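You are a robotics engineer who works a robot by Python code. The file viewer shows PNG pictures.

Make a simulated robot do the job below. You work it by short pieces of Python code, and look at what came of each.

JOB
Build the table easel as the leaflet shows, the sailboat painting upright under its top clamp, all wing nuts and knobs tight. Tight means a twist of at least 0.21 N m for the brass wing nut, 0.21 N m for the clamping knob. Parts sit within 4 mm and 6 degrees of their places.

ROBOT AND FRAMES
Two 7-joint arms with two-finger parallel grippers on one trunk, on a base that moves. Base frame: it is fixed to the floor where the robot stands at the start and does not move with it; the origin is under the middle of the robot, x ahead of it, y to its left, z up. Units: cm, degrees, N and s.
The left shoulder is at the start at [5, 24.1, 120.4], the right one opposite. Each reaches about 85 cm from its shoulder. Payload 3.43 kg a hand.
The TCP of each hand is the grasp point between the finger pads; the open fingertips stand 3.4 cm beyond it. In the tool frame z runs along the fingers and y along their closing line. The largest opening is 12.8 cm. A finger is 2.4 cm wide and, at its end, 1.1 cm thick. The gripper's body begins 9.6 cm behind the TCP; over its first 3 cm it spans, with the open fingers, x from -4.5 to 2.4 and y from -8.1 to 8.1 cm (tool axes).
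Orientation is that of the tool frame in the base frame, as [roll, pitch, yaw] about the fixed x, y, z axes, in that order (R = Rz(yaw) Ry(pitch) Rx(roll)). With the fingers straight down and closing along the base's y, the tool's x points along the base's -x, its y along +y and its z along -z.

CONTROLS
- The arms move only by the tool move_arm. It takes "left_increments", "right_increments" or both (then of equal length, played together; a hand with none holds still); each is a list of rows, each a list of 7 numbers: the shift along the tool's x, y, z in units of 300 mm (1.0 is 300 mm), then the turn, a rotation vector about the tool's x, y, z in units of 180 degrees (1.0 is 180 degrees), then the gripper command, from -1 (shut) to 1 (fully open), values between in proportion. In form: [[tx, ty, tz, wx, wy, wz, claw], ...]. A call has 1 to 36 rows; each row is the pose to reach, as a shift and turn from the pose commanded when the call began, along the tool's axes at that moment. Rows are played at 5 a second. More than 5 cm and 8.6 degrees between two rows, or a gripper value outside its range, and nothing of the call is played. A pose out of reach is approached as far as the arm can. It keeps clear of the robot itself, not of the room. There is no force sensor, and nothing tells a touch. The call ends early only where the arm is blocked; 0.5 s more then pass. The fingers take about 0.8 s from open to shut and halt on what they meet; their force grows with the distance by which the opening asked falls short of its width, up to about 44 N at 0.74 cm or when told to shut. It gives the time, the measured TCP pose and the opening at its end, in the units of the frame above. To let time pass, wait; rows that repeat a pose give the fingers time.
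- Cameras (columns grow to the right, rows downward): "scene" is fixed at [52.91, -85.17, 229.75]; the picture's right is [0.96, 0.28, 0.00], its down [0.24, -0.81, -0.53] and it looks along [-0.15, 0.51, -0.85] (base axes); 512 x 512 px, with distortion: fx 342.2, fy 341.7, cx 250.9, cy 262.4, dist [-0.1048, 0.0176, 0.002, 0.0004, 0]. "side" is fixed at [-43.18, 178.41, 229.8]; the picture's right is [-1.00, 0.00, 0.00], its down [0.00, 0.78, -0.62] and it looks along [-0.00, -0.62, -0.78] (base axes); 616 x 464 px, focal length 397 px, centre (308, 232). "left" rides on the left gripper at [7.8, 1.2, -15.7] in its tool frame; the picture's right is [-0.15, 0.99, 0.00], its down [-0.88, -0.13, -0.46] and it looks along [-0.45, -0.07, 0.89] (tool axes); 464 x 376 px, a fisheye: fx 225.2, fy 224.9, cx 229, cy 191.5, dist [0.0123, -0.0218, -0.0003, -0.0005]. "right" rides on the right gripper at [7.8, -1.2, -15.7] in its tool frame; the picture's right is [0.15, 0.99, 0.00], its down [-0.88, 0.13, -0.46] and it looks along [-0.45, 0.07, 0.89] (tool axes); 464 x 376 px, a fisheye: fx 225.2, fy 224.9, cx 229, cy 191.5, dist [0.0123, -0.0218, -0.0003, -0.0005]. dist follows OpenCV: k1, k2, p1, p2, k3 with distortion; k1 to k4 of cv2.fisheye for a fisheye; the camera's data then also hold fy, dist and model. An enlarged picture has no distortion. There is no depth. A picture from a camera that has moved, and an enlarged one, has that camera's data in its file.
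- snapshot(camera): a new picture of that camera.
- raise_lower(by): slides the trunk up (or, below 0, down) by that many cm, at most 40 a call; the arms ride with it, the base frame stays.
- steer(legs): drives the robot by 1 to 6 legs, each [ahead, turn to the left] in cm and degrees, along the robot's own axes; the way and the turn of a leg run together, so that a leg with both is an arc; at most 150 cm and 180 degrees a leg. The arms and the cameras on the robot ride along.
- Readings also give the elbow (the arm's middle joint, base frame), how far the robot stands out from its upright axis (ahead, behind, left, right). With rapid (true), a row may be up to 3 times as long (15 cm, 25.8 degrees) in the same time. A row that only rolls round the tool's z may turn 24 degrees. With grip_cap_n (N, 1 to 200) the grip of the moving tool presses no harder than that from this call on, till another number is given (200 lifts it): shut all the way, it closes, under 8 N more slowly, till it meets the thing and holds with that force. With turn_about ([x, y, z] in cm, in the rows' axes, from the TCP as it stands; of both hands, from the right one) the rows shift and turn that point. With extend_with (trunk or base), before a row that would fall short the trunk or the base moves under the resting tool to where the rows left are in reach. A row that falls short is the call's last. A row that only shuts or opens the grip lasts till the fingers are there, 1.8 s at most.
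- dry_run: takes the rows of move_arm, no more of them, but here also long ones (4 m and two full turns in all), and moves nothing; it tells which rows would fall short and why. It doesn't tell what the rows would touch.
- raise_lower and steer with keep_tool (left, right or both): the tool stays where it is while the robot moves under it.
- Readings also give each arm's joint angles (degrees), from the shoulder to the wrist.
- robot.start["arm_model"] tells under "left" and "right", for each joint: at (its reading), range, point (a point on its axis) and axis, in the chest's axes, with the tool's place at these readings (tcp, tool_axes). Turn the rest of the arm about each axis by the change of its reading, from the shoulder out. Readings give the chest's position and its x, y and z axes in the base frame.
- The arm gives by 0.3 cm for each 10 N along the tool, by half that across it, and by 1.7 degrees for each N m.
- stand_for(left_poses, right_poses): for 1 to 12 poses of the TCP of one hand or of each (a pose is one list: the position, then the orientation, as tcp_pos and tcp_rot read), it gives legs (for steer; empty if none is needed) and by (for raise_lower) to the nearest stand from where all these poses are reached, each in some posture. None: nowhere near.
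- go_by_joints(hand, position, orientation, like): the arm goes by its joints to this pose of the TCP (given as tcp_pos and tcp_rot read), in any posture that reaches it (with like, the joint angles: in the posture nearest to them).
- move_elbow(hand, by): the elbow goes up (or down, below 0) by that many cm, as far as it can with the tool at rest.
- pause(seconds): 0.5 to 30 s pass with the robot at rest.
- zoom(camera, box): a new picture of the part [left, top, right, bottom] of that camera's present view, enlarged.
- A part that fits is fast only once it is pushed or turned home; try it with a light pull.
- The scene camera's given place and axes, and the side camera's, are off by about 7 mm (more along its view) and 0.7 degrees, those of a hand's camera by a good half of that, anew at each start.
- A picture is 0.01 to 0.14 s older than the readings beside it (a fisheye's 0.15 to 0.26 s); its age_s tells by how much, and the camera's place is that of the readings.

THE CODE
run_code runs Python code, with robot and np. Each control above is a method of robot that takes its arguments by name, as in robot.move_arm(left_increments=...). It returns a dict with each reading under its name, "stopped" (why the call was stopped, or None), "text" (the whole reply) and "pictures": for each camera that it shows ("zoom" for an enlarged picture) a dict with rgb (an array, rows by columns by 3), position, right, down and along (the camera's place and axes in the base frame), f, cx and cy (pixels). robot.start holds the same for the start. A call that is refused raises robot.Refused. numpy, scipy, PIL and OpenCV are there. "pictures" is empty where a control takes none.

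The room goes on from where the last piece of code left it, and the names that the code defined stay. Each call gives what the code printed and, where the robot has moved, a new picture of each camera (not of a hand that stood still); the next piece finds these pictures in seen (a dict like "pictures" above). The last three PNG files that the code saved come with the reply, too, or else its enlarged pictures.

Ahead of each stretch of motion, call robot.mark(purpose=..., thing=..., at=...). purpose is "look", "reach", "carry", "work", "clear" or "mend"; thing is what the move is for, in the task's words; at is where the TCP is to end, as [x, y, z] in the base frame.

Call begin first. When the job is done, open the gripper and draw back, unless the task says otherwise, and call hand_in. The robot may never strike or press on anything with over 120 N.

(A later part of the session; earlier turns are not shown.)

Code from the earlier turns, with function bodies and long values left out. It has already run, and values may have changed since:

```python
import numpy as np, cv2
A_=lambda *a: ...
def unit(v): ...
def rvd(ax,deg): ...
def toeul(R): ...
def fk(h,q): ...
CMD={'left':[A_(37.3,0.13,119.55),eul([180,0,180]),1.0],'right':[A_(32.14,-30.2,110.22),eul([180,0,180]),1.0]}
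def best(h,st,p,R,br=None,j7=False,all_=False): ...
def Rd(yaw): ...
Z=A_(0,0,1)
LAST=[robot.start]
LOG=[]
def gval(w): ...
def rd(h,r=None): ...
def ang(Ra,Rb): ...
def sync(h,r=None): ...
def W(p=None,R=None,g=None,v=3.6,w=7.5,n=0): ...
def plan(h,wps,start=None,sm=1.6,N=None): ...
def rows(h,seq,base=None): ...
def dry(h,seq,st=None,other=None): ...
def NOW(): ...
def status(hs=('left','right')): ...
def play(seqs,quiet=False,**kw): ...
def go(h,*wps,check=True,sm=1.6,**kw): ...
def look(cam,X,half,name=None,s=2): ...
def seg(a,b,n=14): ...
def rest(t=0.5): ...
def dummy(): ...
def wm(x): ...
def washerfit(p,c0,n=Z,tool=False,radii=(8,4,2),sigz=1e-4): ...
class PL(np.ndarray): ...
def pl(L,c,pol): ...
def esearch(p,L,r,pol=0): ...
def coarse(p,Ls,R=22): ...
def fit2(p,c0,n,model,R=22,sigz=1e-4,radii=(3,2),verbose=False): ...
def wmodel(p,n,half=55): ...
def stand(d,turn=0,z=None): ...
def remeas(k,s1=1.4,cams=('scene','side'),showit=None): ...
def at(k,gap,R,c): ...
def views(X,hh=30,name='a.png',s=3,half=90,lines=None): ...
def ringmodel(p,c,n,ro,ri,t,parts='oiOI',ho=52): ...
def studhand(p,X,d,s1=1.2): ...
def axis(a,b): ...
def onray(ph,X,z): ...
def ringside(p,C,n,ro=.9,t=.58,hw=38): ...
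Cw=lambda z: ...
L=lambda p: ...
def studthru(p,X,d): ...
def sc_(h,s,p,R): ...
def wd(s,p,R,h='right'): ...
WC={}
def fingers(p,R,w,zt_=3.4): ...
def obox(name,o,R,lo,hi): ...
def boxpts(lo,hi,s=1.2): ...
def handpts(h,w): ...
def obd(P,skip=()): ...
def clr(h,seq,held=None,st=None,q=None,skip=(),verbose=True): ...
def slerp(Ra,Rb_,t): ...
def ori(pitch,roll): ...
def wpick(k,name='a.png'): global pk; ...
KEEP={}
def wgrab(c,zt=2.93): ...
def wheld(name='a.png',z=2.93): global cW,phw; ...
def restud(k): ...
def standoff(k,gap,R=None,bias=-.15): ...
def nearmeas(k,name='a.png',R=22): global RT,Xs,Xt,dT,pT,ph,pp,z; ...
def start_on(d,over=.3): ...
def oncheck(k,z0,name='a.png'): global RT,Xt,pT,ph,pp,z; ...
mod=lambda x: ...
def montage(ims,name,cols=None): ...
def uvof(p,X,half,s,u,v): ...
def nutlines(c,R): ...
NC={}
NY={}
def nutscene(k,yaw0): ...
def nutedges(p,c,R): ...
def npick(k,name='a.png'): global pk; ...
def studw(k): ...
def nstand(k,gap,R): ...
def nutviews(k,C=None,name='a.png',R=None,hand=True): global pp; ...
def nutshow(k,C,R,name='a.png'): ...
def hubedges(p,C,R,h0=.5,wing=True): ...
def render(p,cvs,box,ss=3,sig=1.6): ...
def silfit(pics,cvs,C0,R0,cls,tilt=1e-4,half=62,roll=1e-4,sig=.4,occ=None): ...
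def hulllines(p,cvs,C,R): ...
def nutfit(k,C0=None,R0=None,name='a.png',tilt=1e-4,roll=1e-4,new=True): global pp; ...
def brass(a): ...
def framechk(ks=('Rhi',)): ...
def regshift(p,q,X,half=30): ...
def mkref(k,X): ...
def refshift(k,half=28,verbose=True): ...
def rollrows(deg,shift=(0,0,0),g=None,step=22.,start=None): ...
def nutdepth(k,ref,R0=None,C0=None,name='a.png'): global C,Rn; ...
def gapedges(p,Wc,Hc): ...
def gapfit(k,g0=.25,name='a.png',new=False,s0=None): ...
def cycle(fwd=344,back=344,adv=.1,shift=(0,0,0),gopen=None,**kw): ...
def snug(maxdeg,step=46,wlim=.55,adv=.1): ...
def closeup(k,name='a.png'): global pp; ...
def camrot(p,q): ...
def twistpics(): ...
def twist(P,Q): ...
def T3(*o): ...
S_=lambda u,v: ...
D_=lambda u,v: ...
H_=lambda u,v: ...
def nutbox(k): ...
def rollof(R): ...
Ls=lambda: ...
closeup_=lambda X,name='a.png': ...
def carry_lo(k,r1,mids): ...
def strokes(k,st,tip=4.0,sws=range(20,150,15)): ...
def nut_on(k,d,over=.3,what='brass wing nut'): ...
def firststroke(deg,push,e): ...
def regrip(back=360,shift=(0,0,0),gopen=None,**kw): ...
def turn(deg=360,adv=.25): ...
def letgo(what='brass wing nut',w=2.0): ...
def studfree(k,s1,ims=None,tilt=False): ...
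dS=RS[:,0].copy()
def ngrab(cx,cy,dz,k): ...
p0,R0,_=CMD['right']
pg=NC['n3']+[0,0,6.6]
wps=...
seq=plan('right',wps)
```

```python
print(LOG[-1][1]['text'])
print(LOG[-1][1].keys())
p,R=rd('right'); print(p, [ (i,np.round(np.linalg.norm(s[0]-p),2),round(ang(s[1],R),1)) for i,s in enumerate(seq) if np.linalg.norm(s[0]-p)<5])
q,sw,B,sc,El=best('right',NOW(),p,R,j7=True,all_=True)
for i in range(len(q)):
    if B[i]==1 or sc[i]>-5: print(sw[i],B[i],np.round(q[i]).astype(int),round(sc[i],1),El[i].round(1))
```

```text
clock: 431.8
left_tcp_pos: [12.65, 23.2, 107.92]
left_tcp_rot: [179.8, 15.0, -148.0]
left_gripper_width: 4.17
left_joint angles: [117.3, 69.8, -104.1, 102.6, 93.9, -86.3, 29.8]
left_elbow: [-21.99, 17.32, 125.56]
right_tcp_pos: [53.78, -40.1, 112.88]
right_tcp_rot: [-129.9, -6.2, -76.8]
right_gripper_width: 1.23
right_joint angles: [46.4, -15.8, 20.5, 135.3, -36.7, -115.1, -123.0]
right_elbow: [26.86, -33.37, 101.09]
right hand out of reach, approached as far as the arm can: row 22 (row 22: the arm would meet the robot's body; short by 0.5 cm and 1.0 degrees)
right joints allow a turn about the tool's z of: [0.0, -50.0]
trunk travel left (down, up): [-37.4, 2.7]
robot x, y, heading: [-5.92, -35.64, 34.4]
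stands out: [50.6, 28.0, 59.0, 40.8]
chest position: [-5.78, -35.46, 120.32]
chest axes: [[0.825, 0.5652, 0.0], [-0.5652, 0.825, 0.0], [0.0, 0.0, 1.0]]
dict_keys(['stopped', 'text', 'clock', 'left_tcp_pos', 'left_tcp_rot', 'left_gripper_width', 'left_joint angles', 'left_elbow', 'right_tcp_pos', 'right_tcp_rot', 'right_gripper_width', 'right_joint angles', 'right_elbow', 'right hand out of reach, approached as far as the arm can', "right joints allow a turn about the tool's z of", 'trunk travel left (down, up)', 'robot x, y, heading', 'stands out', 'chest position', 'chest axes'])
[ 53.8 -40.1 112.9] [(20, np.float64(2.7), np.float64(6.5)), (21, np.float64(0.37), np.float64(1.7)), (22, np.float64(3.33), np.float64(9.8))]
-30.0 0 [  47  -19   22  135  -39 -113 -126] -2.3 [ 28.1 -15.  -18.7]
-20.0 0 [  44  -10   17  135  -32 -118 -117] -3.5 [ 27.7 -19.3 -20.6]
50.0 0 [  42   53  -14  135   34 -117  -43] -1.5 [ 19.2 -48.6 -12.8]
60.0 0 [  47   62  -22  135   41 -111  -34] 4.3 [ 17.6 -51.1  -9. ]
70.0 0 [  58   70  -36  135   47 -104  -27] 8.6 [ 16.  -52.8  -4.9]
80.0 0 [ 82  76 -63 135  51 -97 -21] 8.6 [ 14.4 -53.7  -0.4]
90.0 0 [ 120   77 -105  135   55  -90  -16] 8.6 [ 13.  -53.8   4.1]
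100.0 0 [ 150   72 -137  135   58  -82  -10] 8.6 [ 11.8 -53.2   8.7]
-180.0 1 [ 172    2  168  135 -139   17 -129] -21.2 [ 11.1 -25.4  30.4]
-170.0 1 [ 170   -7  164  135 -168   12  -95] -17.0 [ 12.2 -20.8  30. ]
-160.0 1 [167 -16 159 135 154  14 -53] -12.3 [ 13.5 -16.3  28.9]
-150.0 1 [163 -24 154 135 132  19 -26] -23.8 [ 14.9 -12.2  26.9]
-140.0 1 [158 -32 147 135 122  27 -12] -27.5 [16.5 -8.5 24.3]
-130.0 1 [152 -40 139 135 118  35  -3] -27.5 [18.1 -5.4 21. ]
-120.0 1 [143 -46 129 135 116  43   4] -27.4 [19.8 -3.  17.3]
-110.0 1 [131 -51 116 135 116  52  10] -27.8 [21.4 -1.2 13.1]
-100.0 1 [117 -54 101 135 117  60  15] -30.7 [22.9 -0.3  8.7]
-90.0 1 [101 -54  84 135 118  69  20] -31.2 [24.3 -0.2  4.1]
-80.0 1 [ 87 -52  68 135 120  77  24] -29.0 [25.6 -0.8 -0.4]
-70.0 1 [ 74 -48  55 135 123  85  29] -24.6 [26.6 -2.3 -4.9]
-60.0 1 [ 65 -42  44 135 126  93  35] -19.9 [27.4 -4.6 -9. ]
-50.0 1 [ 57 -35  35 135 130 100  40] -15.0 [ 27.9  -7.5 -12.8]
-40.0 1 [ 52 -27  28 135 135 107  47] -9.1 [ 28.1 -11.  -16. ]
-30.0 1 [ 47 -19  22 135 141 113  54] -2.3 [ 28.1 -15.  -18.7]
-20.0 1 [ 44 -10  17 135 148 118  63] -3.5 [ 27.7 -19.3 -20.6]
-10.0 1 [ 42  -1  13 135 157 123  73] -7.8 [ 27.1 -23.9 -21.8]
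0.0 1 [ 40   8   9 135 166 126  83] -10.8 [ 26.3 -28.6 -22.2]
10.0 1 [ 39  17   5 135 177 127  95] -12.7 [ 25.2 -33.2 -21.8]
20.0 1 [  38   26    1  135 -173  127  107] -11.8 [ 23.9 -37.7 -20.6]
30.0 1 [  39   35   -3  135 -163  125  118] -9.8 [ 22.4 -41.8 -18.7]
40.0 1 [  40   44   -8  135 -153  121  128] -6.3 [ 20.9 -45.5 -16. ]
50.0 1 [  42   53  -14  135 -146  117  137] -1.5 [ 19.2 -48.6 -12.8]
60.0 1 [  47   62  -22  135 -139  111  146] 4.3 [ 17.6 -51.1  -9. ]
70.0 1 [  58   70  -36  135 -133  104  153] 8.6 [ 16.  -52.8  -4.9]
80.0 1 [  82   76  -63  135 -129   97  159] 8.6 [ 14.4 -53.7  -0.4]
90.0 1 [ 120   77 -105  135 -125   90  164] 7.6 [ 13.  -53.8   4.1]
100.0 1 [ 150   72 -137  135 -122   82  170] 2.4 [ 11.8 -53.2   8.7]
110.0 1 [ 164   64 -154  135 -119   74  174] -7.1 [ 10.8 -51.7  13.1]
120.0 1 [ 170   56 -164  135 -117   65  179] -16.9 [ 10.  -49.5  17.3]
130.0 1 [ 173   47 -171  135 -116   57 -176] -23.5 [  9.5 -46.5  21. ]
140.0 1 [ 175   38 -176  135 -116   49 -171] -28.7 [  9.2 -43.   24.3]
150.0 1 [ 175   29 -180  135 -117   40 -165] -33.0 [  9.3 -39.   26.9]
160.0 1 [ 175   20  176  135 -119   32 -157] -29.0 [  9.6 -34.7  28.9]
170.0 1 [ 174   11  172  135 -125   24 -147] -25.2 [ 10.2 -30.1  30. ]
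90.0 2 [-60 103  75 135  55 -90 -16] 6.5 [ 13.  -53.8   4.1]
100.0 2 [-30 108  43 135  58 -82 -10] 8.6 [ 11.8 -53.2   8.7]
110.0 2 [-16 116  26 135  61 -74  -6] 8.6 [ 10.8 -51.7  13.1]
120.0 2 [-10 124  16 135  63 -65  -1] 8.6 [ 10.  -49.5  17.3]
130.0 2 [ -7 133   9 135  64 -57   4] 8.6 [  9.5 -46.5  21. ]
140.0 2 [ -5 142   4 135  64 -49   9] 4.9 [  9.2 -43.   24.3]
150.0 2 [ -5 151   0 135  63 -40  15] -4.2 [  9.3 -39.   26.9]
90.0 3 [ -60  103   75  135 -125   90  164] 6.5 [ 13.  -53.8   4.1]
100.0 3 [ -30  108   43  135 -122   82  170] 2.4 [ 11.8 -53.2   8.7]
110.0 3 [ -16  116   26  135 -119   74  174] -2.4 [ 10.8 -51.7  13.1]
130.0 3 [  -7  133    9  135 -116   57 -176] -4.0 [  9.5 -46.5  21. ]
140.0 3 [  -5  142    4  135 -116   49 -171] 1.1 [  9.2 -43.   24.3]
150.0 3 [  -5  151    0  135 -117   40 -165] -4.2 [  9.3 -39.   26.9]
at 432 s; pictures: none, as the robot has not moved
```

```python
def jpath(h,q0,q1,n=16,st=None):
    st=st or NOW(); C=rvd(Z,st[2]); o=A_(st[0],st[1],st[3]); out=[]
    for t in np.linspace(0,1,n+1):
        q=A_(q0)+(A_(q1)-A_(q0))*t; f=fk(h,q); out.append((f[0]@C.T+o,C@f[1],q,f[2]@C.T+o))
    return out
def jclr(h,path,w=1.5,held=None):
    for p,R,q,J in path:
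        H=handpts(h,w); 
        if held is not None: H['held']=held
        r={k:obd(p+P@R.T) for k,P in H.items()}; d,k=obd(seg(J[3],p-23.6*R[:,2],10)); r['arm']=(d-5.5,k)
        print(np.round(p,1),np.round(R[:,2],2),np.round(q).astype(int),'el',np.round(J[3]),' '.join('%s %.1f %s;'%(k,v[0],v[1]) for k,v in r.items() if v[0]<12))
q0=A_(LAST[0]['right_joint angles'])
pg2=NC['n3']+[0,0,10.5]
q,sw,B,sc,El=best('right',NOW(),pg2,Rd(NY['n3']),j7=True,all_=True)
for i in range(len(q)):
    if B[i]==0 and sc[i]>5: print(sw[i],B[i],np.round(q[i]).astype(int),round(sc[i],1),El[i].round(1))
i=[i for i in range(len(q)) if B[i]==0 and sw[i]==80][0]
q1=q[i]
jclr('right',jpath('right',q0,q1))
```

```text
-160.0 0 [ 141   17  129  108 -148  -40 -159] 13.4 [ 24.2 -34.6  22. ]
70.0 0 [ -34   71   48  108   78 -106  -79] 8.7 [  1.1 -53.9  -8. ]
80.0 0 [-57  75  64 108  84 -98 -78] 8.8 [  0.3 -54.6  -4. ]
[ 53.8 -40.1 113. ] [ 0.76  0.11 -0.64] [  46  -16   20  135  -37 -115 -123] el [ 27. -33. 101.] 
[ 55.2 -42.3 108.9] [ 0.73  0.07 -0.68] [  40  -10   23  134  -29 -114 -120] el [ 27. -37.  98.] arm 11.4 table;
[ 56.1 -45.  105.1] [ 0.7   0.04 -0.72] [  33   -4   26  132  -22 -113 -117] el [ 26. -41.  95.] arm 9.9 table;
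[ 56.5 -48.  101.5] [ 0.66  0.01 -0.75] [  27    1   29  130  -14 -112 -114] el [ 26. -45.  94.] fing 8.8 clamp; arm 9.2 table;
[ 56.5 -51.1  98.5] [ 0.62 -0.01 -0.78] [  20    7   31  128   -7 -111 -112] el [ 25. -50.  92.] fing 6.7 ledge; arm 9.3 table;
[ 56.2 -54.4  96. ] [ 0.58 -0.03 -0.81] [  14   13   34  127    1 -110 -109] el [ 24. -54.  92.] fing 4.3 ledge; body 10.5 ledge; arm 9.6 table;
[ 55.6 -57.7  94.1] [ 0.54 -0.05 -0.84] [   8   18   37  125    9 -109 -106] el [ 23. -59.  92.] fing 2.4 ledge; body 9.7 ledge; arm 10.3 table;
[ 54.8 -60.8  92.9] [ 0.5  -0.07 -0.86] [   1   24   40  123   16 -108 -103] el [ 21. -63.  93.] fing 3.2 ledge; body 9.4 ledge; arm 11.2 table;
[ 54.  -63.5  92.3] [ 0.46 -0.08 -0.88] [  -5   30   42  121   24 -107 -100] el [ 21. -67.  94.] fing 2.9 table; body 9.9 ledge;
[ 53.3 -65.8  92.2] [ 0.42 -0.08 -0.9 ] [ -12   36   45  120   31 -106  -98] el [ 20. -70.  96.] fing 2.8 table; body 11.1 ledge;
[ 52.6 -67.6  92.6] [ 0.38 -0.09 -0.92] [ -18   41   48  118   39 -105  -95] el [ 19. -74.  99.] fing 3.3 table;
[ 52.  -68.7  93.3] [ 0.33 -0.08 -0.94] [ -25   47   51  116   46 -104  -92] el [ 19. -76. 102.] fing 4.0 table;
[ 51.6 -69.   94.2] [ 0.28 -0.07 -0.96] [ -31   53   53  115   54 -102  -89] el [ 20. -78. 105.] fing 5.0 table;
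[ 51.2 -68.6  95.1] [ 0.22 -0.06 -0.97] [ -38   58   56  113   62 -101  -86] el [ 21. -80. 108.] fing 5.9 table;
[ 50.9 -67.5  95.9] [ 0.16 -0.04 -0.99] [ -44   64   59  111   69 -100  -84] el [ 22. -80. 111.] fing 6.9 table;
[ 50.4 -65.7  96.5] [ 0.09 -0.02 -1.  ] [-51  70  62 109  77 -99 -81] el [ 23. -81. 114.] fing 7.6 ledge;
[ 49.7 -63.2  96.8] [ 0.  0. -1.] [-57  75  64 108  84 -98 -78] el [ 25. -80. 116.] fing 5.8 ledge;
at 432 s; pictures: none, as the robot has not moved
```

```python
for dz in (10.5,16):
  pg2=NC['n3']+[0,0,dz]
  q,sw,B,sc,El=best('right',NOW(),pg2,Rd(NY['n3']),j7=True,all_=True)
  for i in range(len(q)):
    if sc[i]>5: print(dz,sw[i],B[i],np.round(q[i]).astype(int),round(sc[i],1),El[i].round(1))
  i=[i for i in range(len(q)) if B[i]==2 and sw[i]==110][0]
  q1=q[i]
  jclr('right',jpath('right',q0,q1,10))
```

```text
10.5 -160.0 0 [ 141   17  129  108 -148  -40 -159] 13.4 [ 24.2 -34.6  22. ]
10.5 70.0 0 [ -34   71   48  108   78 -106  -79] 8.7 [  1.1 -53.9  -8. ]
10.5 80.0 0 [-57  75  64 108  84 -98 -78] 8.8 [  0.3 -54.6  -4. ]
10.5 -180.0 1 [154  28 136 108   0  35  47] 10.7 [ 18.  -39.8  23.5]
10.5 -170.0 1 [148  22 133 108  17  36  33] 14.1 [ 21.2 -37.2  23.1]
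10.5 -160.0 1 [141  17 129 108  32  40  21] 18.1 [ 24.2 -34.6  22. ]
10.5 -150.0 1 [135  12 125 108  45  45  12] 22.5 [ 27.  -32.3  20.3]
10.5 -140.0 1 [128   8 120 108  56  51   5] 24.2 [ 29.6 -30.1  18. ]
10.5 -130.0 1 [121   4 114 108  64  58   0] 21.8 [ 31.8 -28.3  15.1]
10.5 -120.0 1 [113   1 109 108  72  66  -4] 20.2 [ 33.6 -26.8  11.7]
10.5 -110.0 1 [106  -1 103 108  78  74  -6] 19.2 [ 35.  -25.7   8. ]
10.5 -100.0 1 [ 98  -2  96 108  84  82  -7] 18.7 [ 35.8 -25.    4.1]
10.5 -90.0 1 [ 90  -2  90 108  90  90  -8] 18.5 [ 36.1 -24.8   0. ]
10.5 -80.0 1 [ 82  -2  84 108  96  98  -7] 16.8 [ 35.8 -25.   -4. ]
10.5 -70.0 1 [ 74  -1  77 108 102 106  -6] 8.7 [ 35.  -25.7  -8. ]
10.5 70.0 1 [ -34   71   48  108 -102  106  101] 8.7 [  1.1 -53.9  -8. ]
10.5 80.0 1 [-57  75  64 108 -96  98 102] 8.8 [  0.3 -54.6  -4. ]
10.5 170.0 1 [160  34 139 108 -17  36  61] 7.8 [ 14.9 -42.4  23.1]
10.5 70.0 2 [ 146  109 -132  108   78 -106  -79] 8.7 [  1.1 -53.9  -8. ]
10.5 80.0 2 [ 123  105 -116  108   84  -98  -78] 16.8 [  0.3 -54.6  -4. ]
10.5 90.0 2 [ 90 103 -90 108  90 -90 -78] 24.9 [  0.1 -54.8   0. ]
10.5 100.0 2 [ 57 105 -64 108  96 -82 -78] 33.1 [  0.3 -54.6   4.1]
10.5 110.0 2 [ 34 109 -48 108 102 -74 -79] 36.3 [  1.1 -53.9   8. ]
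10.5 120.0 2 [ 19 115 -41 108 108 -66 -82] 32.0 [  2.5 -52.8  11.7]
10.5 130.0 2 [  9 121 -37 108 116 -58 -85] 25.8 [  4.3 -51.3  15.1]
10.5 140.0 2 [  0 128 -36 108 124 -51 -90] 19.4 [  6.5 -49.4  18. ]
10.5 150.0 2 [ -7 134 -37 108 135 -45 -97] 13.0 [  9.  -47.3  20.3]
10.5 160.0 2 [ -13  140  -38  108  148  -40 -107] 6.7 [ 11.9 -44.9  22. ]
10.5 70.0 3 [ 146  109 -132  108 -102  106  101] 8.7 [  1.1 -53.9  -8. ]
10.5 80.0 3 [ 123  105 -116  108  -96   98  102] 16.8 [  0.3 -54.6  -4. ]
10.5 90.0 3 [ 90 103 -90 108 -90  90 102] 24.9 [  0.1 -54.8   0. ]
10.5 100.0 3 [ 57 105 -64 108 -84  82 102] 33.1 [  0.3 -54.6   4.1]
10.5 110.0 3 [ 34 109 -48 108 -78  74 101] 36.3 [  1.1 -53.9   8. ]
10.5 120.0 3 [ 19 115 -41 108 -72  66  98] 32.0 [  2.5 -52.8  11.7]
10.5 130.0 3 [  9 121 -37 108 -64  58  95] 25.8 [  4.3 -51.3  15.1]
10.5 140.0 3 [  0 128 -36 108 -56  51  90] 19.4 [  6.5 -49.4  18. ]
10.5 150.0 3 [ -7 134 -37 108 -45  45  83] 13.0 [  9.  -47.3  20.3]
10.5 160.0 3 [-13 140 -38 108 -32  40  73] 6.7 [ 11.9 -44.9  22. ]
[ 53.8 -40.1 113. ] [ 0.76  0.11 -0.64] [  46  -16   20  135  -37 -115 -123] el [ 27. -33. 101.] 
[ 57.2 -38.8 117.9] [ 0.87  0.14 -0.47] [  45   -3   14  133  -23 -111 -118] el [ 31. -38. 100.] fing 10.7 nutRhi; arm 10.9 table;
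[ 59.  -36.3 120.5] [ 0.9   0.21 -0.37] [  44    9    7  130   -9 -107 -114] el [ 34. -44. 100.] fing 7.4 nutRhi; arm 9.6 table;
[ 59.9 -33.6 120.2] [ 0.88  0.29 -0.36] [  43   22    0  127    5 -103 -110] el [ 36. -50. 101.] fing 4.4 nutRhi; arm 9.9 table;
[ 60.2 -32.1 117. ] [ 0.83  0.34 -0.44] [  42   34   -7  124   19  -99 -105] el [ 37. -56. 102.] fing 4.0 upR; body 11.1 nutRhi; arm 11.6 table;
[ 60.1 -32.8 111.8] [ 0.74  0.34 -0.58] [  40   47  -14  121   33  -94 -101] el [ 37. -62. 105.] fing 4.2 upR; body 8.7 nutRhi;
[ 59.4 -36.1 106. ] [ 0.61  0.28 -0.74] [ 39  59 -21 119  46 -90 -97] el [ 37. -68. 109.] fing 7.4 upR; body 8.8 nutRhi;
[ 57.9 -41.7 100.8] [ 0.46  0.18 -0.87] [ 38  72 -28 116  60 -86 -92] el [ 35. -72. 113.] fing 7.8 clamp;
[ 55.6 -48.8  97.3] [ 0.29  0.07 -0.95] [ 37  84 -34 113  74 -82 -88] el [ 33. -76. 118.] fing 4.9 ledge;
[ 52.8 -56.2  96. ] [ 0.12  0.01 -0.99] [ 35  97 -41 110  88 -78 -84] el [ 29. -78. 123.] fing 3.6 ledge;
[ 49.7 -63.2  96.8] [ 0.  0. -1.] [ 34 109 -48 108 102 -74 -79] el [ 26. -79. 128.] fing 5.8 ledge;
16 -160.0 0 [ 147   12  125  107 -153  -47 -155] 11.4 [ 22.2 -32.3  24.5]
16 -150.0 0 [ 140    8  120  107 -141  -52 -164] 8.2 [ 25.2 -30.2  22.8]
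16 -180.0 1 [160  22 134 107   0  44  47] 10.1 [ 16.  -37.3  25.9]
16 -170.0 1 [154  17 130 107  14  45  36] 16.3 [ 19.1 -34.7  25.6]
16 -160.0 1 [147  12 125 107  27  47  25] 21.7 [ 22.2 -32.3  24.5]
16 -150.0 1 [140   8 120 107  39  52  16] 23.7 [ 25.2 -30.2  22.8]
16 -140.0 1 [133   4 115 107  49  58   9] 20.7 [ 27.9 -28.3  20.5]
16 -130.0 1 [126   1 109 107  57  64   3] 18.7 [ 30.4 -26.8  17.7]
16 -120.0 1 [119  -1 103 107  65  71  -1] 17.7 [ 32.5 -25.6  14.4]
16 -110.0 1 [111  -2  97 107  72  79  -4] 17.4 [ 34.1 -24.9  10.8]
16 -100.0 1 [103  -3  90 107  78  87  -6] 17.8 [ 35.3 -24.7   6.9]
16 -90.0 1 [ 95  -2  84 107  83  95  -7] 18.6 [ 35.9 -24.9   2.9]
16 -80.0 1 [ 87  -1  77 107  89 103  -8] 12.2 [ 36.  -25.5  -1.1]
16 80.0 2 [ 104  102  -91  107   91 -103  -77] 12.2 [  0.8 -54.9  -1.1]
16 90.0 2 [ 69 104 -63 107  97 -95 -78] 20.3 [  0.2 -54.7   2.9]
16 100.0 2 [ 45 108 -46 107 102 -87 -79] 28.4 [  0.1 -54.    6.9]
16 110.0 2 [ 30 114 -39 107 108 -79 -81] 32.8 [  0.5 -52.9  10.8]
16 120.0 2 [ 20 120 -35 107 115 -71 -84] 26.5 [  1.5 -51.4  14.4]
16 130.0 2 [ 12 127 -35 107 123 -64 -89] 20.0 [  3.  -49.6  17.7]
16 140.0 2 [  5 133 -36 107 131 -58 -94] 13.6 [  5.  -47.4  20.5]
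16 150.0 2 [  -2  140  -37  107  141  -52 -101] 7.2 [  7.3 -45.1  22.8]
16 80.0 3 [104 102 -91 107 -89 103 103] 12.2 [  0.8 -54.9  -1.1]
16 90.0 3 [ 69 104 -63 107 -83  95 102] 20.3 [  0.2 -54.7   2.9]
16 100.0 3 [ 45 108 -46 107 -78  87 101] 28.4 [  0.1 -54.    6.9]
16 110.0 3 [ 30 114 -39 107 -72  79  99] 32.8 [  0.5 -52.9  10.8]
16 120.0 3 [ 20 120 -35 107 -65  71  96] 26.5 [  1.5 -51.4  14.4]
16 130.0 3 [ 12 127 -35 107 -57  64  91] 20.0 [  3.  -49.6  17.7]
16 140.0 3 [  5 133 -36 107 -49  58  86] 13.6 [  5.  -47.4  20.5]
16 150.0 3 [ -2 140 -37 107 -39  52  79] 7.2 [  7.3 -45.1  22.8]
[ 53.8 -40.1 113. ] [ 0.76  0.11 -0.64] [  46  -16   20  135  -37 -115 -123] el [ 27. -33. 101.] 
[ 57.3 -39.3 117.3] [ 0.86  0.13 -0.49] [  45   -3   15  132  -22 -111 -119] el [ 31. -39. 100.] fing 11.4 nutRhi; arm 10.7 table;
[ 59.4 -37.5 119.5] [ 0.89  0.2  -0.4 ] [  43   10    9  130   -8 -108 -115] el [ 34. -45.  99.] fing 8.7 nutRhi; arm 9.3 table;
[ 60.4 -35.6 119.1] [ 0.87  0.27 -0.41] [  42   23    3  127    7 -104 -110] el [ 36. -51. 100.] fing 6.5 railhi; arm 9.7 table;
[ 60.9 -34.9 116.2] [ 0.82  0.31 -0.49] [  40   36   -3  124   21 -101 -106] el [ 37. -58. 102.] fing 6.3 upR; body 11.0 nutRhi; arm 11.6 table;
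[ 60.7 -36.1 111.7] [ 0.72  0.3  -0.62] [  38   49   -9  121   36  -97 -102] el [ 37. -64. 105.] fing 7.4 upR; body 9.7 nutRhi;
[ 59.7 -39.6 106.9] [ 0.6   0.23 -0.77] [ 37  62 -15 118  50 -93 -98] el [ 36. -69. 110.] fing 11.0 upR; body 10.7 nutRhi;
[ 58.  -45.  102.9] [ 0.44  0.14 -0.89] [ 35  75 -21 115  65 -90 -94] el [ 34. -73. 114.] fing 10.0 clamp;
[ 55.5 -51.4 100.6] [ 0.27  0.05 -0.96] [ 33  88 -27 112  79 -86 -90] el [ 32. -77. 120.] fing 8.1 ledge;
[ 52.6 -57.7 100.5] [ 0.11 -0.   -0.99] [ 32 101 -33 110  94 -82 -86] el [ 28. -78. 125.] fing 8.1 ledge;
[ 49.7 -63.2 102.3] [ 0.  0. -1.] [ 30 114 -39 107 108 -79 -81] el [ 25. -79. 131.] fing 10.7 ledge;
at 432 s; pictures: none, as the robot has not moved
```

```python
sync('right'); p0,R0,g0=CMD['right']
def swv(h,q):
    J=fk(h,q)[2]; S=A_(5,24.12*(1 if h=='left' else -1),0); f=fk(h,q); Wr=f[0]-23.6*f[1][:,2]; u=unit(Wr-S); v=unit(A_(0,0,-1)+u*u[2]); o=np.cross(u,v)*(1 if h=='left' else -1); e=J[3]-S
    return np.degrees(np.arctan2(e@o,e@v))
print(swv('right',A_(LAST[0]['right_joint angles'])))
for pm,yaw in (((62,-54,107),15),((60,-54,108),20),((62,-57,106),25)):
    Rm=rvd(Z,yaw)@R0
    q,sw,B,sc,El=best('right',NOW(),A_(pm),Rm,j7=True,all_=True)
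    print(pm,Rm[:,2].round(2),[(int(sw[i]),int(q[i,5]),int(q[i,6]),int(sc[i])) for i in range(len(q)) if B[i]==0 and -50<=sw[i]<=90])
```

```text
-26.474771380474976
(62, -54, 107) [ 0.71  0.3  -0.64] [(-50, -114, -160, 0), (-40, -115, -150, 0), (-30, -115, -141, 0), (-20, -113, -131, 1), (-10, -111, -122, 3), (0, -107, -114, 2), (10, -102, -106, 4), (20, -97, -99, 7), (30, -90, -93, 13), (40, -84, -88, 20), (50, -77, -83, 25), (60, -69, -78, 25), (70, -62, -73, 23), (80, -54, -69, 0), (90, -46, -64, -29)]
(60, -54, 108) [ 0.68  0.36 -0.64] [(-50, -121, -163, -6), (-40, -122, -153, -7), (-30, -122, -143, -7), (-20, -119, -133, -4), (-10, -116, -123, -1), (0, -111, -115, 3), (10, -105, -108, 5), (20, -99, -102, 8), (30, -92, -96, 14), (40, -85, -92, 21), (50, -77, -87, 23), (60, -69, -84, 23), (70, -61, -80, 15), (80, -52, -77, -6), (90, -44, -74, -30)]
(62, -57, 106) [ 0.65  0.42 -0.64] [(-50, -121, -168, -6), (-40, -121, -158, -6), (-30, -120, -149, -5), (-20, -117, -140, -2), (-10, -113, -132, 1), (0, -108, -125, 4), (10, -102, -119, 5), (20, -95, -113, 9), (30, -88, -109, 14), (40, -80, -105, 21), (50, -73, -102, 30), (60, -64, -100, 31), (70, -56, -97, 15), (80, -48, -96, -3), (90, -40, -95, -25)]
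at 432 s; pictures: none, as the robot has not moved
```

```python
q0=A_(LAST[0]['right_joint angles']); res=[]
H=np.vstack(list(handpts('right',1.5).values()))[::3]
for pe in ((49.7,-63.2,99),(49.7,-63.2,103),(51,-64,103),(53,-62,103)):
  for pit in (0,.15,.3):
    Re=ori(pit,-112)
    q,sw,B,sc,El=best('right',NOW(),A_(pe),Re,sw=np.arange(50,125,10.),j7=True,all_=True) if False else best('right',NOW(),A_(pe),Re,j7=True,all_=True)
    for i in range(len(q)):
        if B[i] in (0,2) and 40<=sw[i]<=120 and sc[i]>4:
            P=jpath('right',q0,q[i],10); d=[obd(p+H@R.T) for p,R,_,_ in P]; m=min(d,key=lambda t:t[0])
            L_=sum(np.linalg.norm(P[k+1][0]-P[k][0]) for k in range(10))
            res.append((round(m[0],1),m[1],round(L_),pe,pit,sw[i],B[i],np.round(q[i]).astype(int)))
res.sort(key=lambda t:-t[0])
for r_ in res[:25]: print(r_)
```

```text
(np.float64(11.8), 'ledge', 97, (51, -64, 103), 0.3, np.float64(50.0), np.int64(2), array([ 153,  123, -119,  123,   64, -109,  -85]))
(np.float64(11.6), 'nutRhi', 90, (51, -64, 103), 0.3, np.float64(60.0), np.int64(2), array([ 138,  119, -111,  123,   70, -101,  -81]))
(np.float64(11.4), 'ledge', 96, (49.7, -63.2, 103), 0.3, np.float64(50.0), np.int64(2), array([ 152,  124, -118,  127,   65, -110,  -83]))
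(np.float64(11.4), 'ledge', 89, (49.7, -63.2, 103), 0.3, np.float64(60.0), np.int64(2), array([ 137,  120, -110,  127,   70, -102,  -79]))
(np.float64(11.4), 'nutRhi', 83, (49.7, -63.2, 103), 0.3, np.float64(70.0), np.int64(2), array([ 120,  118, -100,  127,   75,  -93,  -76]))
(np.float64(11.2), 'nutRhi', 84, (51, -64, 103), 0.3, np.float64(70.0), np.int64(2), array([ 120,  117, -100,  123,   75,  -92,  -78]))
(np.float64(11.0), 'ledge', 101, (53, -62, 103), 0.3, np.float64(50.0), np.int64(2), array([ 161,  120, -128,  121,   62, -109,  -83]))
(np.float64(11.0), 'ledge', 94, (53, -62, 103), 0.3, np.float64(60.0), np.int64(2), array([ 146,  116, -120,  121,   68, -101,  -79]))
(np.float64(10.8), 'nutRhi', 86, (53, -62, 103), 0.3, np.float64(70.0), np.int64(2), array([ 127,  112, -107,  121,   73,  -93,  -76]))
(np.float64(10.7), 'nutRhi', 92, (51, -64, 103), 0.15, np.float64(60.0), np.int64(2), array([ 147,  112, -120,  114,   75, -110,  -81]))
(np.float64(10.7), 'nutRhi', 98, (53, -62, 103), 0.15, np.float64(60.0), np.int64(2), array([ 159,  109, -132,  110,   73, -110,  -79]))
(np.float64(10.3), 'nutRhi', 83, (49.7, -63.2, 103), 0.15, np.float64(70.0), np.int64(2), array([ 125,  110, -104,  117,   81, -103,  -77]))
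(np.float64(10.1), 'nutRhi', 84, (51, -64, 103), 0.15, np.float64(70.0), np.int64(2), array([ 126,  109, -105,  114,   81, -102,  -79]))
(np.float64(9.9), 'nutRhi', 88, (53, -62, 103), 0.15, np.float64(70.0), np.int64(2), array([ 136,  105, -116,  110,   79, -102,  -77]))
(np.float64(9.5), 'nutRhi', 99, (53, -62, 103), 0, np.float64(70.0), np.int64(2), array([ 162,   99, -142,   99,   84, -111,  -79]))
(np.float64(9.3), 'nutRhi', 78, (49.7, -63.2, 103), 0.3, np.float64(80.0), np.int64(2), array([101, 117, -88, 127,  79, -84, -74]))
(np.float64(8.8), 'nutRhi', 78, (51, -64, 103), 0.3, np.float64(80.0), np.int64(2), array([101, 116, -88, 123,  79, -83, -76]))
(np.float64(8.2), 'ledge', 94, (49.7, -63.2, 99), 0, np.float64(70.0), np.int64(2), array([ 143,  107, -127,  108,   81, -108,  -79]))
(np.float64(8.2), 'ledge', 97, (49.7, -63.2, 99), 0.15, np.float64(60.0), np.int64(2), array([ 148,  118, -125,  118,   70, -108,  -80]))
(np.float64(8.2), 'ledge', 90, (49.7, -63.2, 99), 0.15, np.float64(70.0), np.int64(2), array([ 131,  114, -115,  118,   76,  -99,  -78]))
(np.float64(8.1), 'nutRhi', 45, (53, -62, 103), 0, np.float64(100.0), np.int64(2), array([ 27, 105, -28,  99, 103, -88, -80]))
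(np.float64(8.0), 'ledge', 102, (49.7, -63.2, 99), 0.3, np.float64(50.0), np.int64(2), array([ 152,  130, -123,  127,   59, -106,  -85]))
(np.float64(8.0), 'ledge', 95, (49.7, -63.2, 99), 0.3, np.float64(60.0), np.int64(2), array([ 139,  125, -118,  127,   64,  -98,  -81]))
(np.float64(8.0), 'ledge', 90, (49.7, -63.2, 99), 0.3, np.float64(70.0), np.int64(2), array([ 125,  121, -110,  127,   68,  -89,  -77]))
(np.float64(8.0), 'ledge', 86, (49.7, -63.2, 99), 0.3, np.float64(80.0), np.int64(2), array([ 108,  119, -100,  127,   72,  -81,  -74]))
at 432 s; pictures: none, as the robot has not moved
```

```python
for pe,s_ in (((53,-62,103),100),((52.5,-63.5,102),100),((53,-64,103),110)):
    Re=Rd(NY['n3'])
    q,sw,B,sc,El=best('right',NOW(),A_(pe),Re,j7=True,all_=True)
    q1=q[[i for i in range(len(q)) if B[i]==2 and sw[i]==s_][0]]
    jclr('right',jpath('right',q0,q1,10)); print()
```

```text
[ 53.8 -40.1 113. ] [ 0.76  0.11 -0.64] [  46  -16   20  135  -37 -115 -123] el [ 27. -33. 101.] 
[ 57.3 -39.3 115.9] [ 0.84  0.13 -0.53] [  44   -4   16  132  -23 -112 -119] el [ 30. -38. 100.] fing 11.6 nutRhi; arm 10.8 table;
[ 59.6 -38.  117.1] [ 0.86  0.18 -0.48] [  42    8   11  128   -9 -110 -114] el [ 33. -44.  99.] fing 9.4 nutRhi; arm 9.1 table;
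[ 61.1 -36.9 116.3] [ 0.84  0.23 -0.49] [  40   20    6  124    5 -107 -110] el [ 35. -50. 100.] fing 8.1 nutRhi; body 11.0 nutRhi; arm 9.1 table;
[ 61.9 -36.7 113.7] [ 0.78  0.26 -0.57] [  39   32    1  121   19 -104 -106] el [ 36. -56. 101.] fing 8.2 upR; body 9.7 nutRhi; arm 10.4 table;
[ 61.9 -38.2 109.9] [ 0.69  0.25 -0.68] [  37   44   -4  117   33 -101 -101] el [ 36. -62. 104.] fing 9.6 upR; body 9.2 nutRhi;
[ 61.3 -41.4 106. ] [ 0.57  0.2  -0.8 ] [ 35  57  -8 114  47 -99 -97] el [ 36. -67. 107.] body 11.3 nutRhi;
[ 59.9 -46.1 102.8] [ 0.42  0.12 -0.9 ] [ 33  69 -13 110  61 -96 -93] el [ 35. -72. 111.] fing 10.1 clamp;
[ 57.8 -51.6 101.1] [ 0.26  0.05 -0.96] [ 31  81 -18 106  75 -93 -89] el [ 33. -75. 116.] fing 9.1 ledge;
[ 55.4 -57.1 101.2] [ 0.12  0.   -0.99] [ 29  93 -23 103  89 -90 -84] el [ 31. -77. 122.] fing 8.7 ledge;
[ 53. -62. 103.] [ 0.  0. -1.] [ 27 105 -28  99 103 -88 -80] el [ 28. -78. 127.] fing 11.1 ledge;

[ 53.8 -40.1 113. ] [ 0.76  0.11 -0.64] [  46  -16   20  135  -37 -115 -123] el [ 27. -33. 101.] 
[ 57.2 -38.8 116.9] [ 0.85  0.14 -0.51] [  45   -4   15  132  -23 -112 -119] el [ 30. -38. 100.] fing 11.1 nutRhi; arm 11.0 table;
[ 59.3 -36.9 118.9] [ 0.87  0.2  -0.44] [  44    8    9  128   -9 -109 -115] el [ 34. -44. 100.] fing 8.3 nutRhi; arm 9.6 table;
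[ 60.7 -35.2 118.4] [ 0.86  0.26 -0.45] [  43   21    3  125    5 -107 -111] el [ 36. -50. 101.] fing 6.3 nutRhi; body 11.8 nutRhi; arm 9.9 table;
[ 61.4 -34.7 115.8] [ 0.8   0.28 -0.53] [  42   33   -3  121   19 -104 -106] el [ 37. -56. 102.] fing 6.1 upR; body 9.9 nutRhi; arm 11.5 table;
[ 61.7 -36.  111.7] [ 0.71  0.27 -0.65] [  41   45   -9  118   33 -101 -102] el [ 37. -61. 105.] fing 7.4 upR; body 8.5 nutRhi;
[ 61.2 -39.5 107.3] [ 0.6   0.2  -0.78] [ 40  57 -15 114  46 -98 -98] el [ 37. -67. 108.] fing 10.8 upR; body 9.6 nutRhi;
[ 60.  -44.8 103.5] [ 0.45  0.11 -0.89] [ 39  69 -20 111  60 -95 -94] el [ 35. -71. 112.] fing 10.6 clamp;
[ 58.  -51.1 101.2] [ 0.28  0.03 -0.96] [ 38  81 -26 107  74 -92 -90] el [ 33. -75. 117.] fing 9.3 ledge;
[ 55.4 -57.6 100.7] [ 0.12 -0.01 -0.99] [ 37  93 -32 103  88 -90 -86] el [ 30. -78. 122.] fing 8.2 ledge;
[ 52.5 -63.5 102. ] [ 0.  0. -1.] [ 36 105 -38 100 102 -87 -82] el [ 27. -79. 127.] fing 10.6 ledge;

[ 53.8 -40.1 113. ] [ 0.76  0.11 -0.64] [  46  -16   20  135  -37 -115 -123] el [ 27. -33. 101.] 
[ 57.5 -39.4 115.9] [ 0.84  0.13 -0.52] [  44   -3   15  132  -22 -112 -119] el [ 30. -39.  99.] fing 11.6 nutRhi; arm 10.5 table;
[ 60.  -38.1 116.9] [ 0.86  0.18 -0.47] [  41   10   10  128   -8 -108 -115] el [ 33. -45.  99.] fing 9.4 nutRhi; arm 8.8 table;
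[ 61.5 -36.9 115.6] [ 0.84  0.24 -0.49] [  39   23    5  124    7 -105 -112] el [ 35. -52.  99.] fing 8.3 nutRhi; body 10.6 nutRhi; arm 8.9 table;
[ 62.2 -36.9 112.3] [ 0.77  0.27 -0.58] [  36   35    0  120   22 -101 -108] el [ 36. -58. 101.] fing 8.3 upR; body 9.3 nutRhi; arm 10.5 table;
[ 62.1 -38.7 108. ] [ 0.67  0.25 -0.7 ] [  34   48   -5  117   36  -98 -104] el [ 36. -64. 104.] fing 10.0 upR; body 9.6 nutRhi;
[ 61.1 -42.5 103.7] [ 0.53  0.19 -0.82] [  31   61  -10  113   51  -94 -100] el [ 35. -69. 108.] fing 10.8 clamp;
[ 59.4 -47.7 100.7] [ 0.38  0.11 -0.92] [ 29  74 -15 109  66 -91 -97] el [ 34. -74. 113.] fing 8.5 clamp;
[ 57.1 -53.6  99.4] [ 0.22  0.04 -0.98] [ 26  86 -20 105  80 -87 -93] el [ 32. -76. 119.] fing 7.2 ledge;
[ 54.9 -59.2 100.2] [ 0.08  0.   -1.  ] [ 23  99 -25 102  95 -84 -89] el [ 29. -78. 125.] fing 8.1 ledge;
[ 53. -64. 103.] [ 0.  0. -1.] [ 21 112 -30  98 110 -80 -86] el [ 27. -78. 131.] fing 11.7 ledge;
at 432 s; pictures: none, as the robot has not moved
```

```python
robot.mark(purpose='reach',thing='brass wing nut',at=[float(v) for v in NC['n3']+[0,0,3.7]])
Re=Rd(NY['n3']); pe=A_(53,-62,103)
r=robot.go_by_joints(hand='right',position=[float(v) for v in pe],orientation=[float(v) for v in toeul(Re)],like=[27,105,-28,99,103,-88,-80]); LAST[0]=r
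print(r['text'])
CMD['right']=[pe,Re,CMD['right'][2]]
status()
for k in ('Rtop','Rlow','Ltop'): refshift(k)
dummy()
```

```text
clock: 436.9
left_tcp_pos: [12.65, 23.21, 107.93]
left_tcp_rot: [179.9, 15.0, -148.0]
left_gripper_width: 4.17
left_joint angles: [117.3, 69.8, -104.1, 102.6, 94.0, -86.3, 29.8]
left_elbow: [-21.99, 17.32, 125.56]
right_tcp_pos: [53.0, -61.99, 102.98]
right_tcp_rot: [-179.9, 0.1, -63.3]
right_gripper_width: 1.23
right_joint angles: [27.9, 104.5, -28.3, 99.3, 102.7, -88.2, -80.0]
right_elbow: [27.59, -78.62, 126.88]
trunk travel left (down, up): [-37.4, 2.7]
robot x, y, heading: [-5.92, -35.63, 34.4]
stands out: [50.6, 28.0, 59.0, 65.2]
chest position: [-5.78, -35.46, 120.27]
chest axes: [[0.825, 0.5652, 0.0], [-0.5652, 0.825, 0.0], [0.0, 0.0, 1.0]]
left t 436.9 pos [ 12.65  23.21 107.93] err(tool) [ 0.158 -0.024 -0.063] [ 0.17  0.   -0.1 ] w 4.17 q [ 117   70 -104  103   94  -86   30] chest z 120.27
right t 436.9 pos [ 53.   -61.99 102.98] err(tool) [-0.009 -0.005  0.02 ] [ 0.1  -0.1   0.13] w 1.23 q [ 28 104 -28  99 103 -88 -80] chest z 120.27
Rtop shift (n,l,u) [ 0.011 -0.071  0.029] [0.88, 0.98] 0.3
Rlow shift (n,l,u) [ 0.038 -0.043 -0.002] [0.99, 0.98] 0.1
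Ltop shift (n,l,u) [-0.    -0.001 -0.001] [1.0, 1.0] 0.0
at 437 s; pictures: scene, right, side, a.png
```

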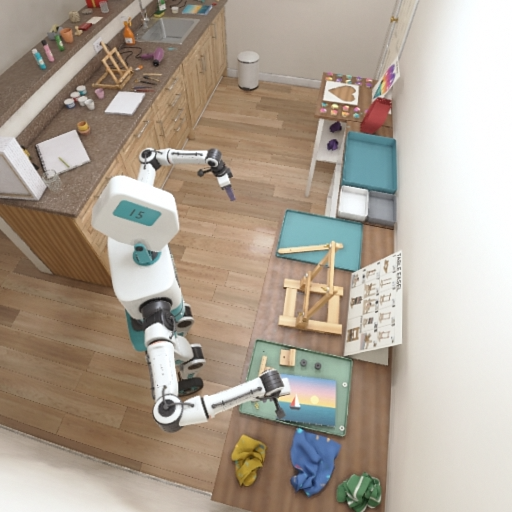

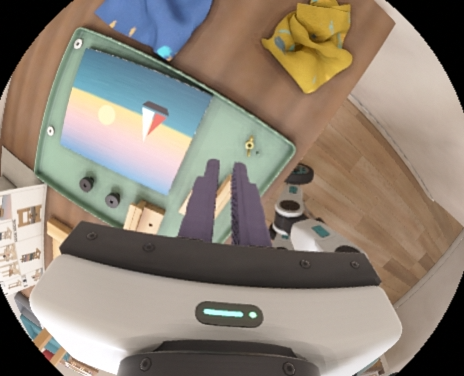

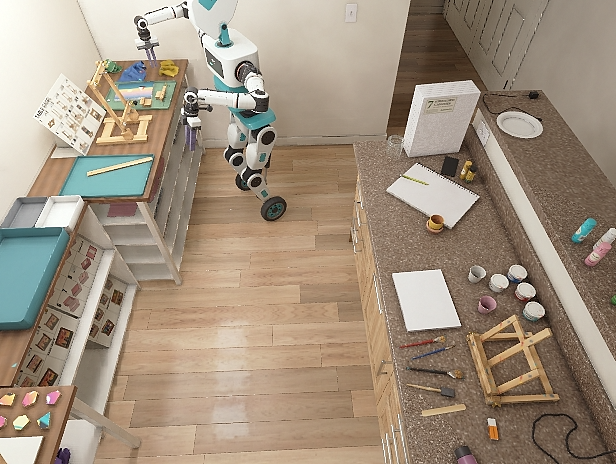

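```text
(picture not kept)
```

```python
_play0=play
def play(seqs,quiet=False,**kw):
    n=max(len(s) for s in seqs.values()); seqs={h:s+[s[-1]]*(n-len(s)) for h,s in seqs.items()}
    for i in range(0,n,36):
        r=robot.move_arm(**{h+'_increments':rows(h,s[i:i+36]) for h,s in seqs.items()},**kw); LAST[0]=r
        for h,s in seqs.items(): CMD[h]=list(s[min(i+35,n-1)])
        LOG.append(({h:list(CMD[h]) for h in CMD},{k:v for k,v in r.items() if k!='pictures'}))
        if r['stopped'] or 'out of reach' in r['text']:
            print('STOPPED',r['text']); raise RuntimeError('stopped')
    if not quiet: status(list(seqs))
    return r
rest()
for nm,X in dict(pTL=(56.2,-48.5,86.9),pTR=(78.6,-45.4,86.9),pBL=(58.5,-66.1,86.9),pBR=(80.9,-63,86.9),k1=(64.12,-41.83,87.75),k2=(70.18,-41.63,87.75),w5=WC['w5'],w6=(83.9,-62.9,85.9)).items():
    KEEP['n3_'+nm]=look('right',A_(X),24)
go('right',W(pg+[.3,0,2.5],v=3.5),W(pg,v=2)); rest()
c=npick('n3')
```

```text
right t 438.9 pos [ 49.78 -63.33  92.7 ] err(tool) [0.126 0.004 0.18 ] [ 0.   -0.1   0.13] w 1.23 q [ 28 108 -50 107 100 -66 -79] chest z 120.27
expected [-0.072 -0.006  6.515] seen [-0.03   0.17   6.515] world [ 49.687 -63.241  86.165] [ 49.727 -63.216  86.28 ]
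at 439 s; pictures: scene, right, side, a.png
```

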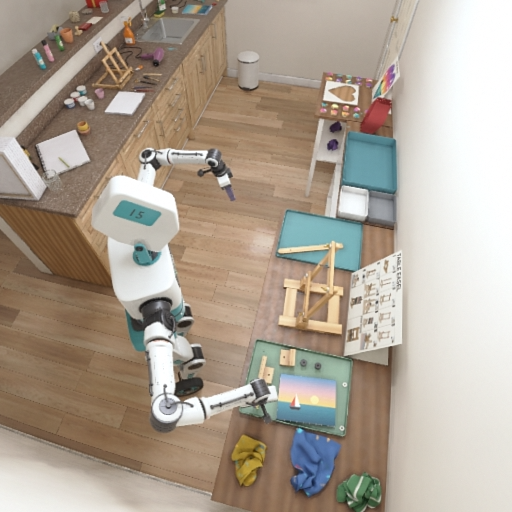

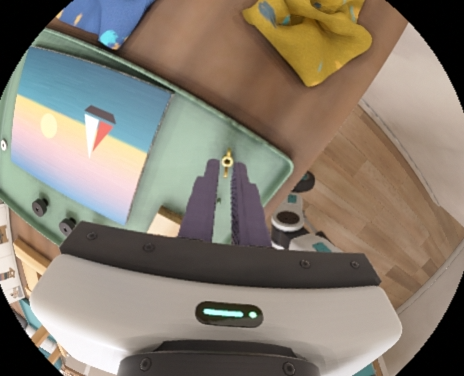

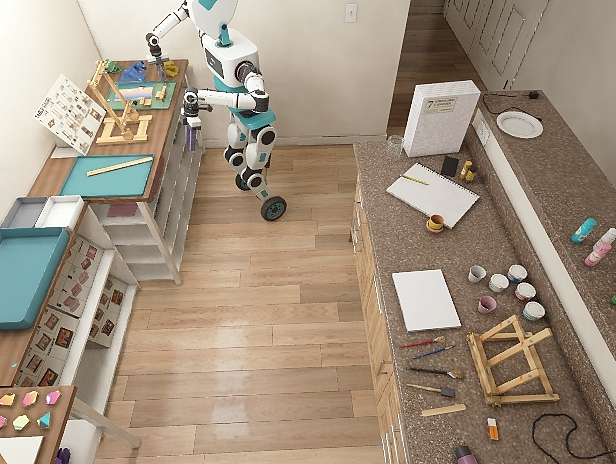

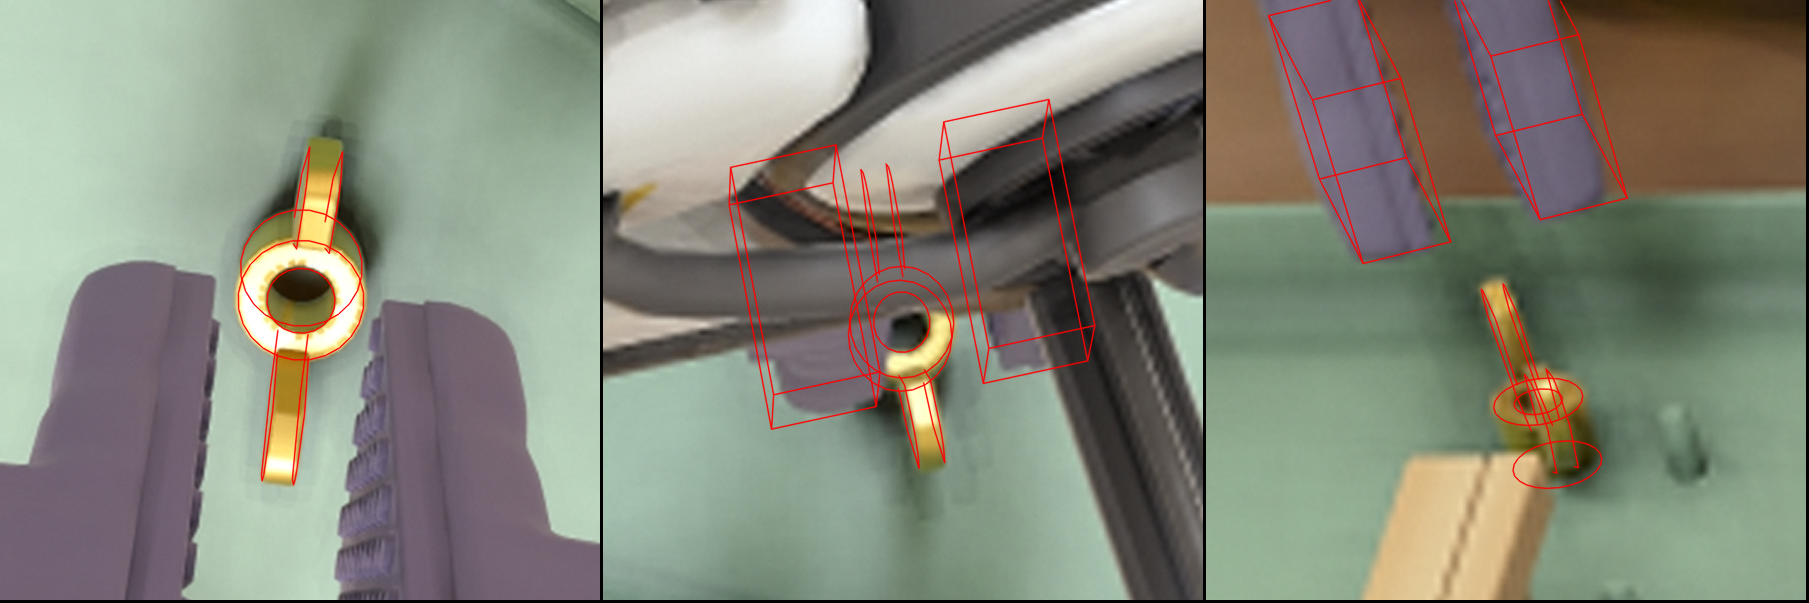

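```python
c=ngrab(-.02,.16,2.82,'n3')
```

```text
right t 440.6 pos [ 49.67 -63.3   90.02] err(tool) [ 0.069 -0.072  0.04 ] [0.   0.   0.13] w 1.23 q [ 26 106 -52 107  98 -63 -78] chest z 120.27
expected [-0.008 -0.115  3.765] seen [0.091 0.02  3.765] world [ 49.529 -63.273  86.207] [ 49.727 -63.216  86.28 ]
at 441 s; pictures: scene, right, side, b.png
```

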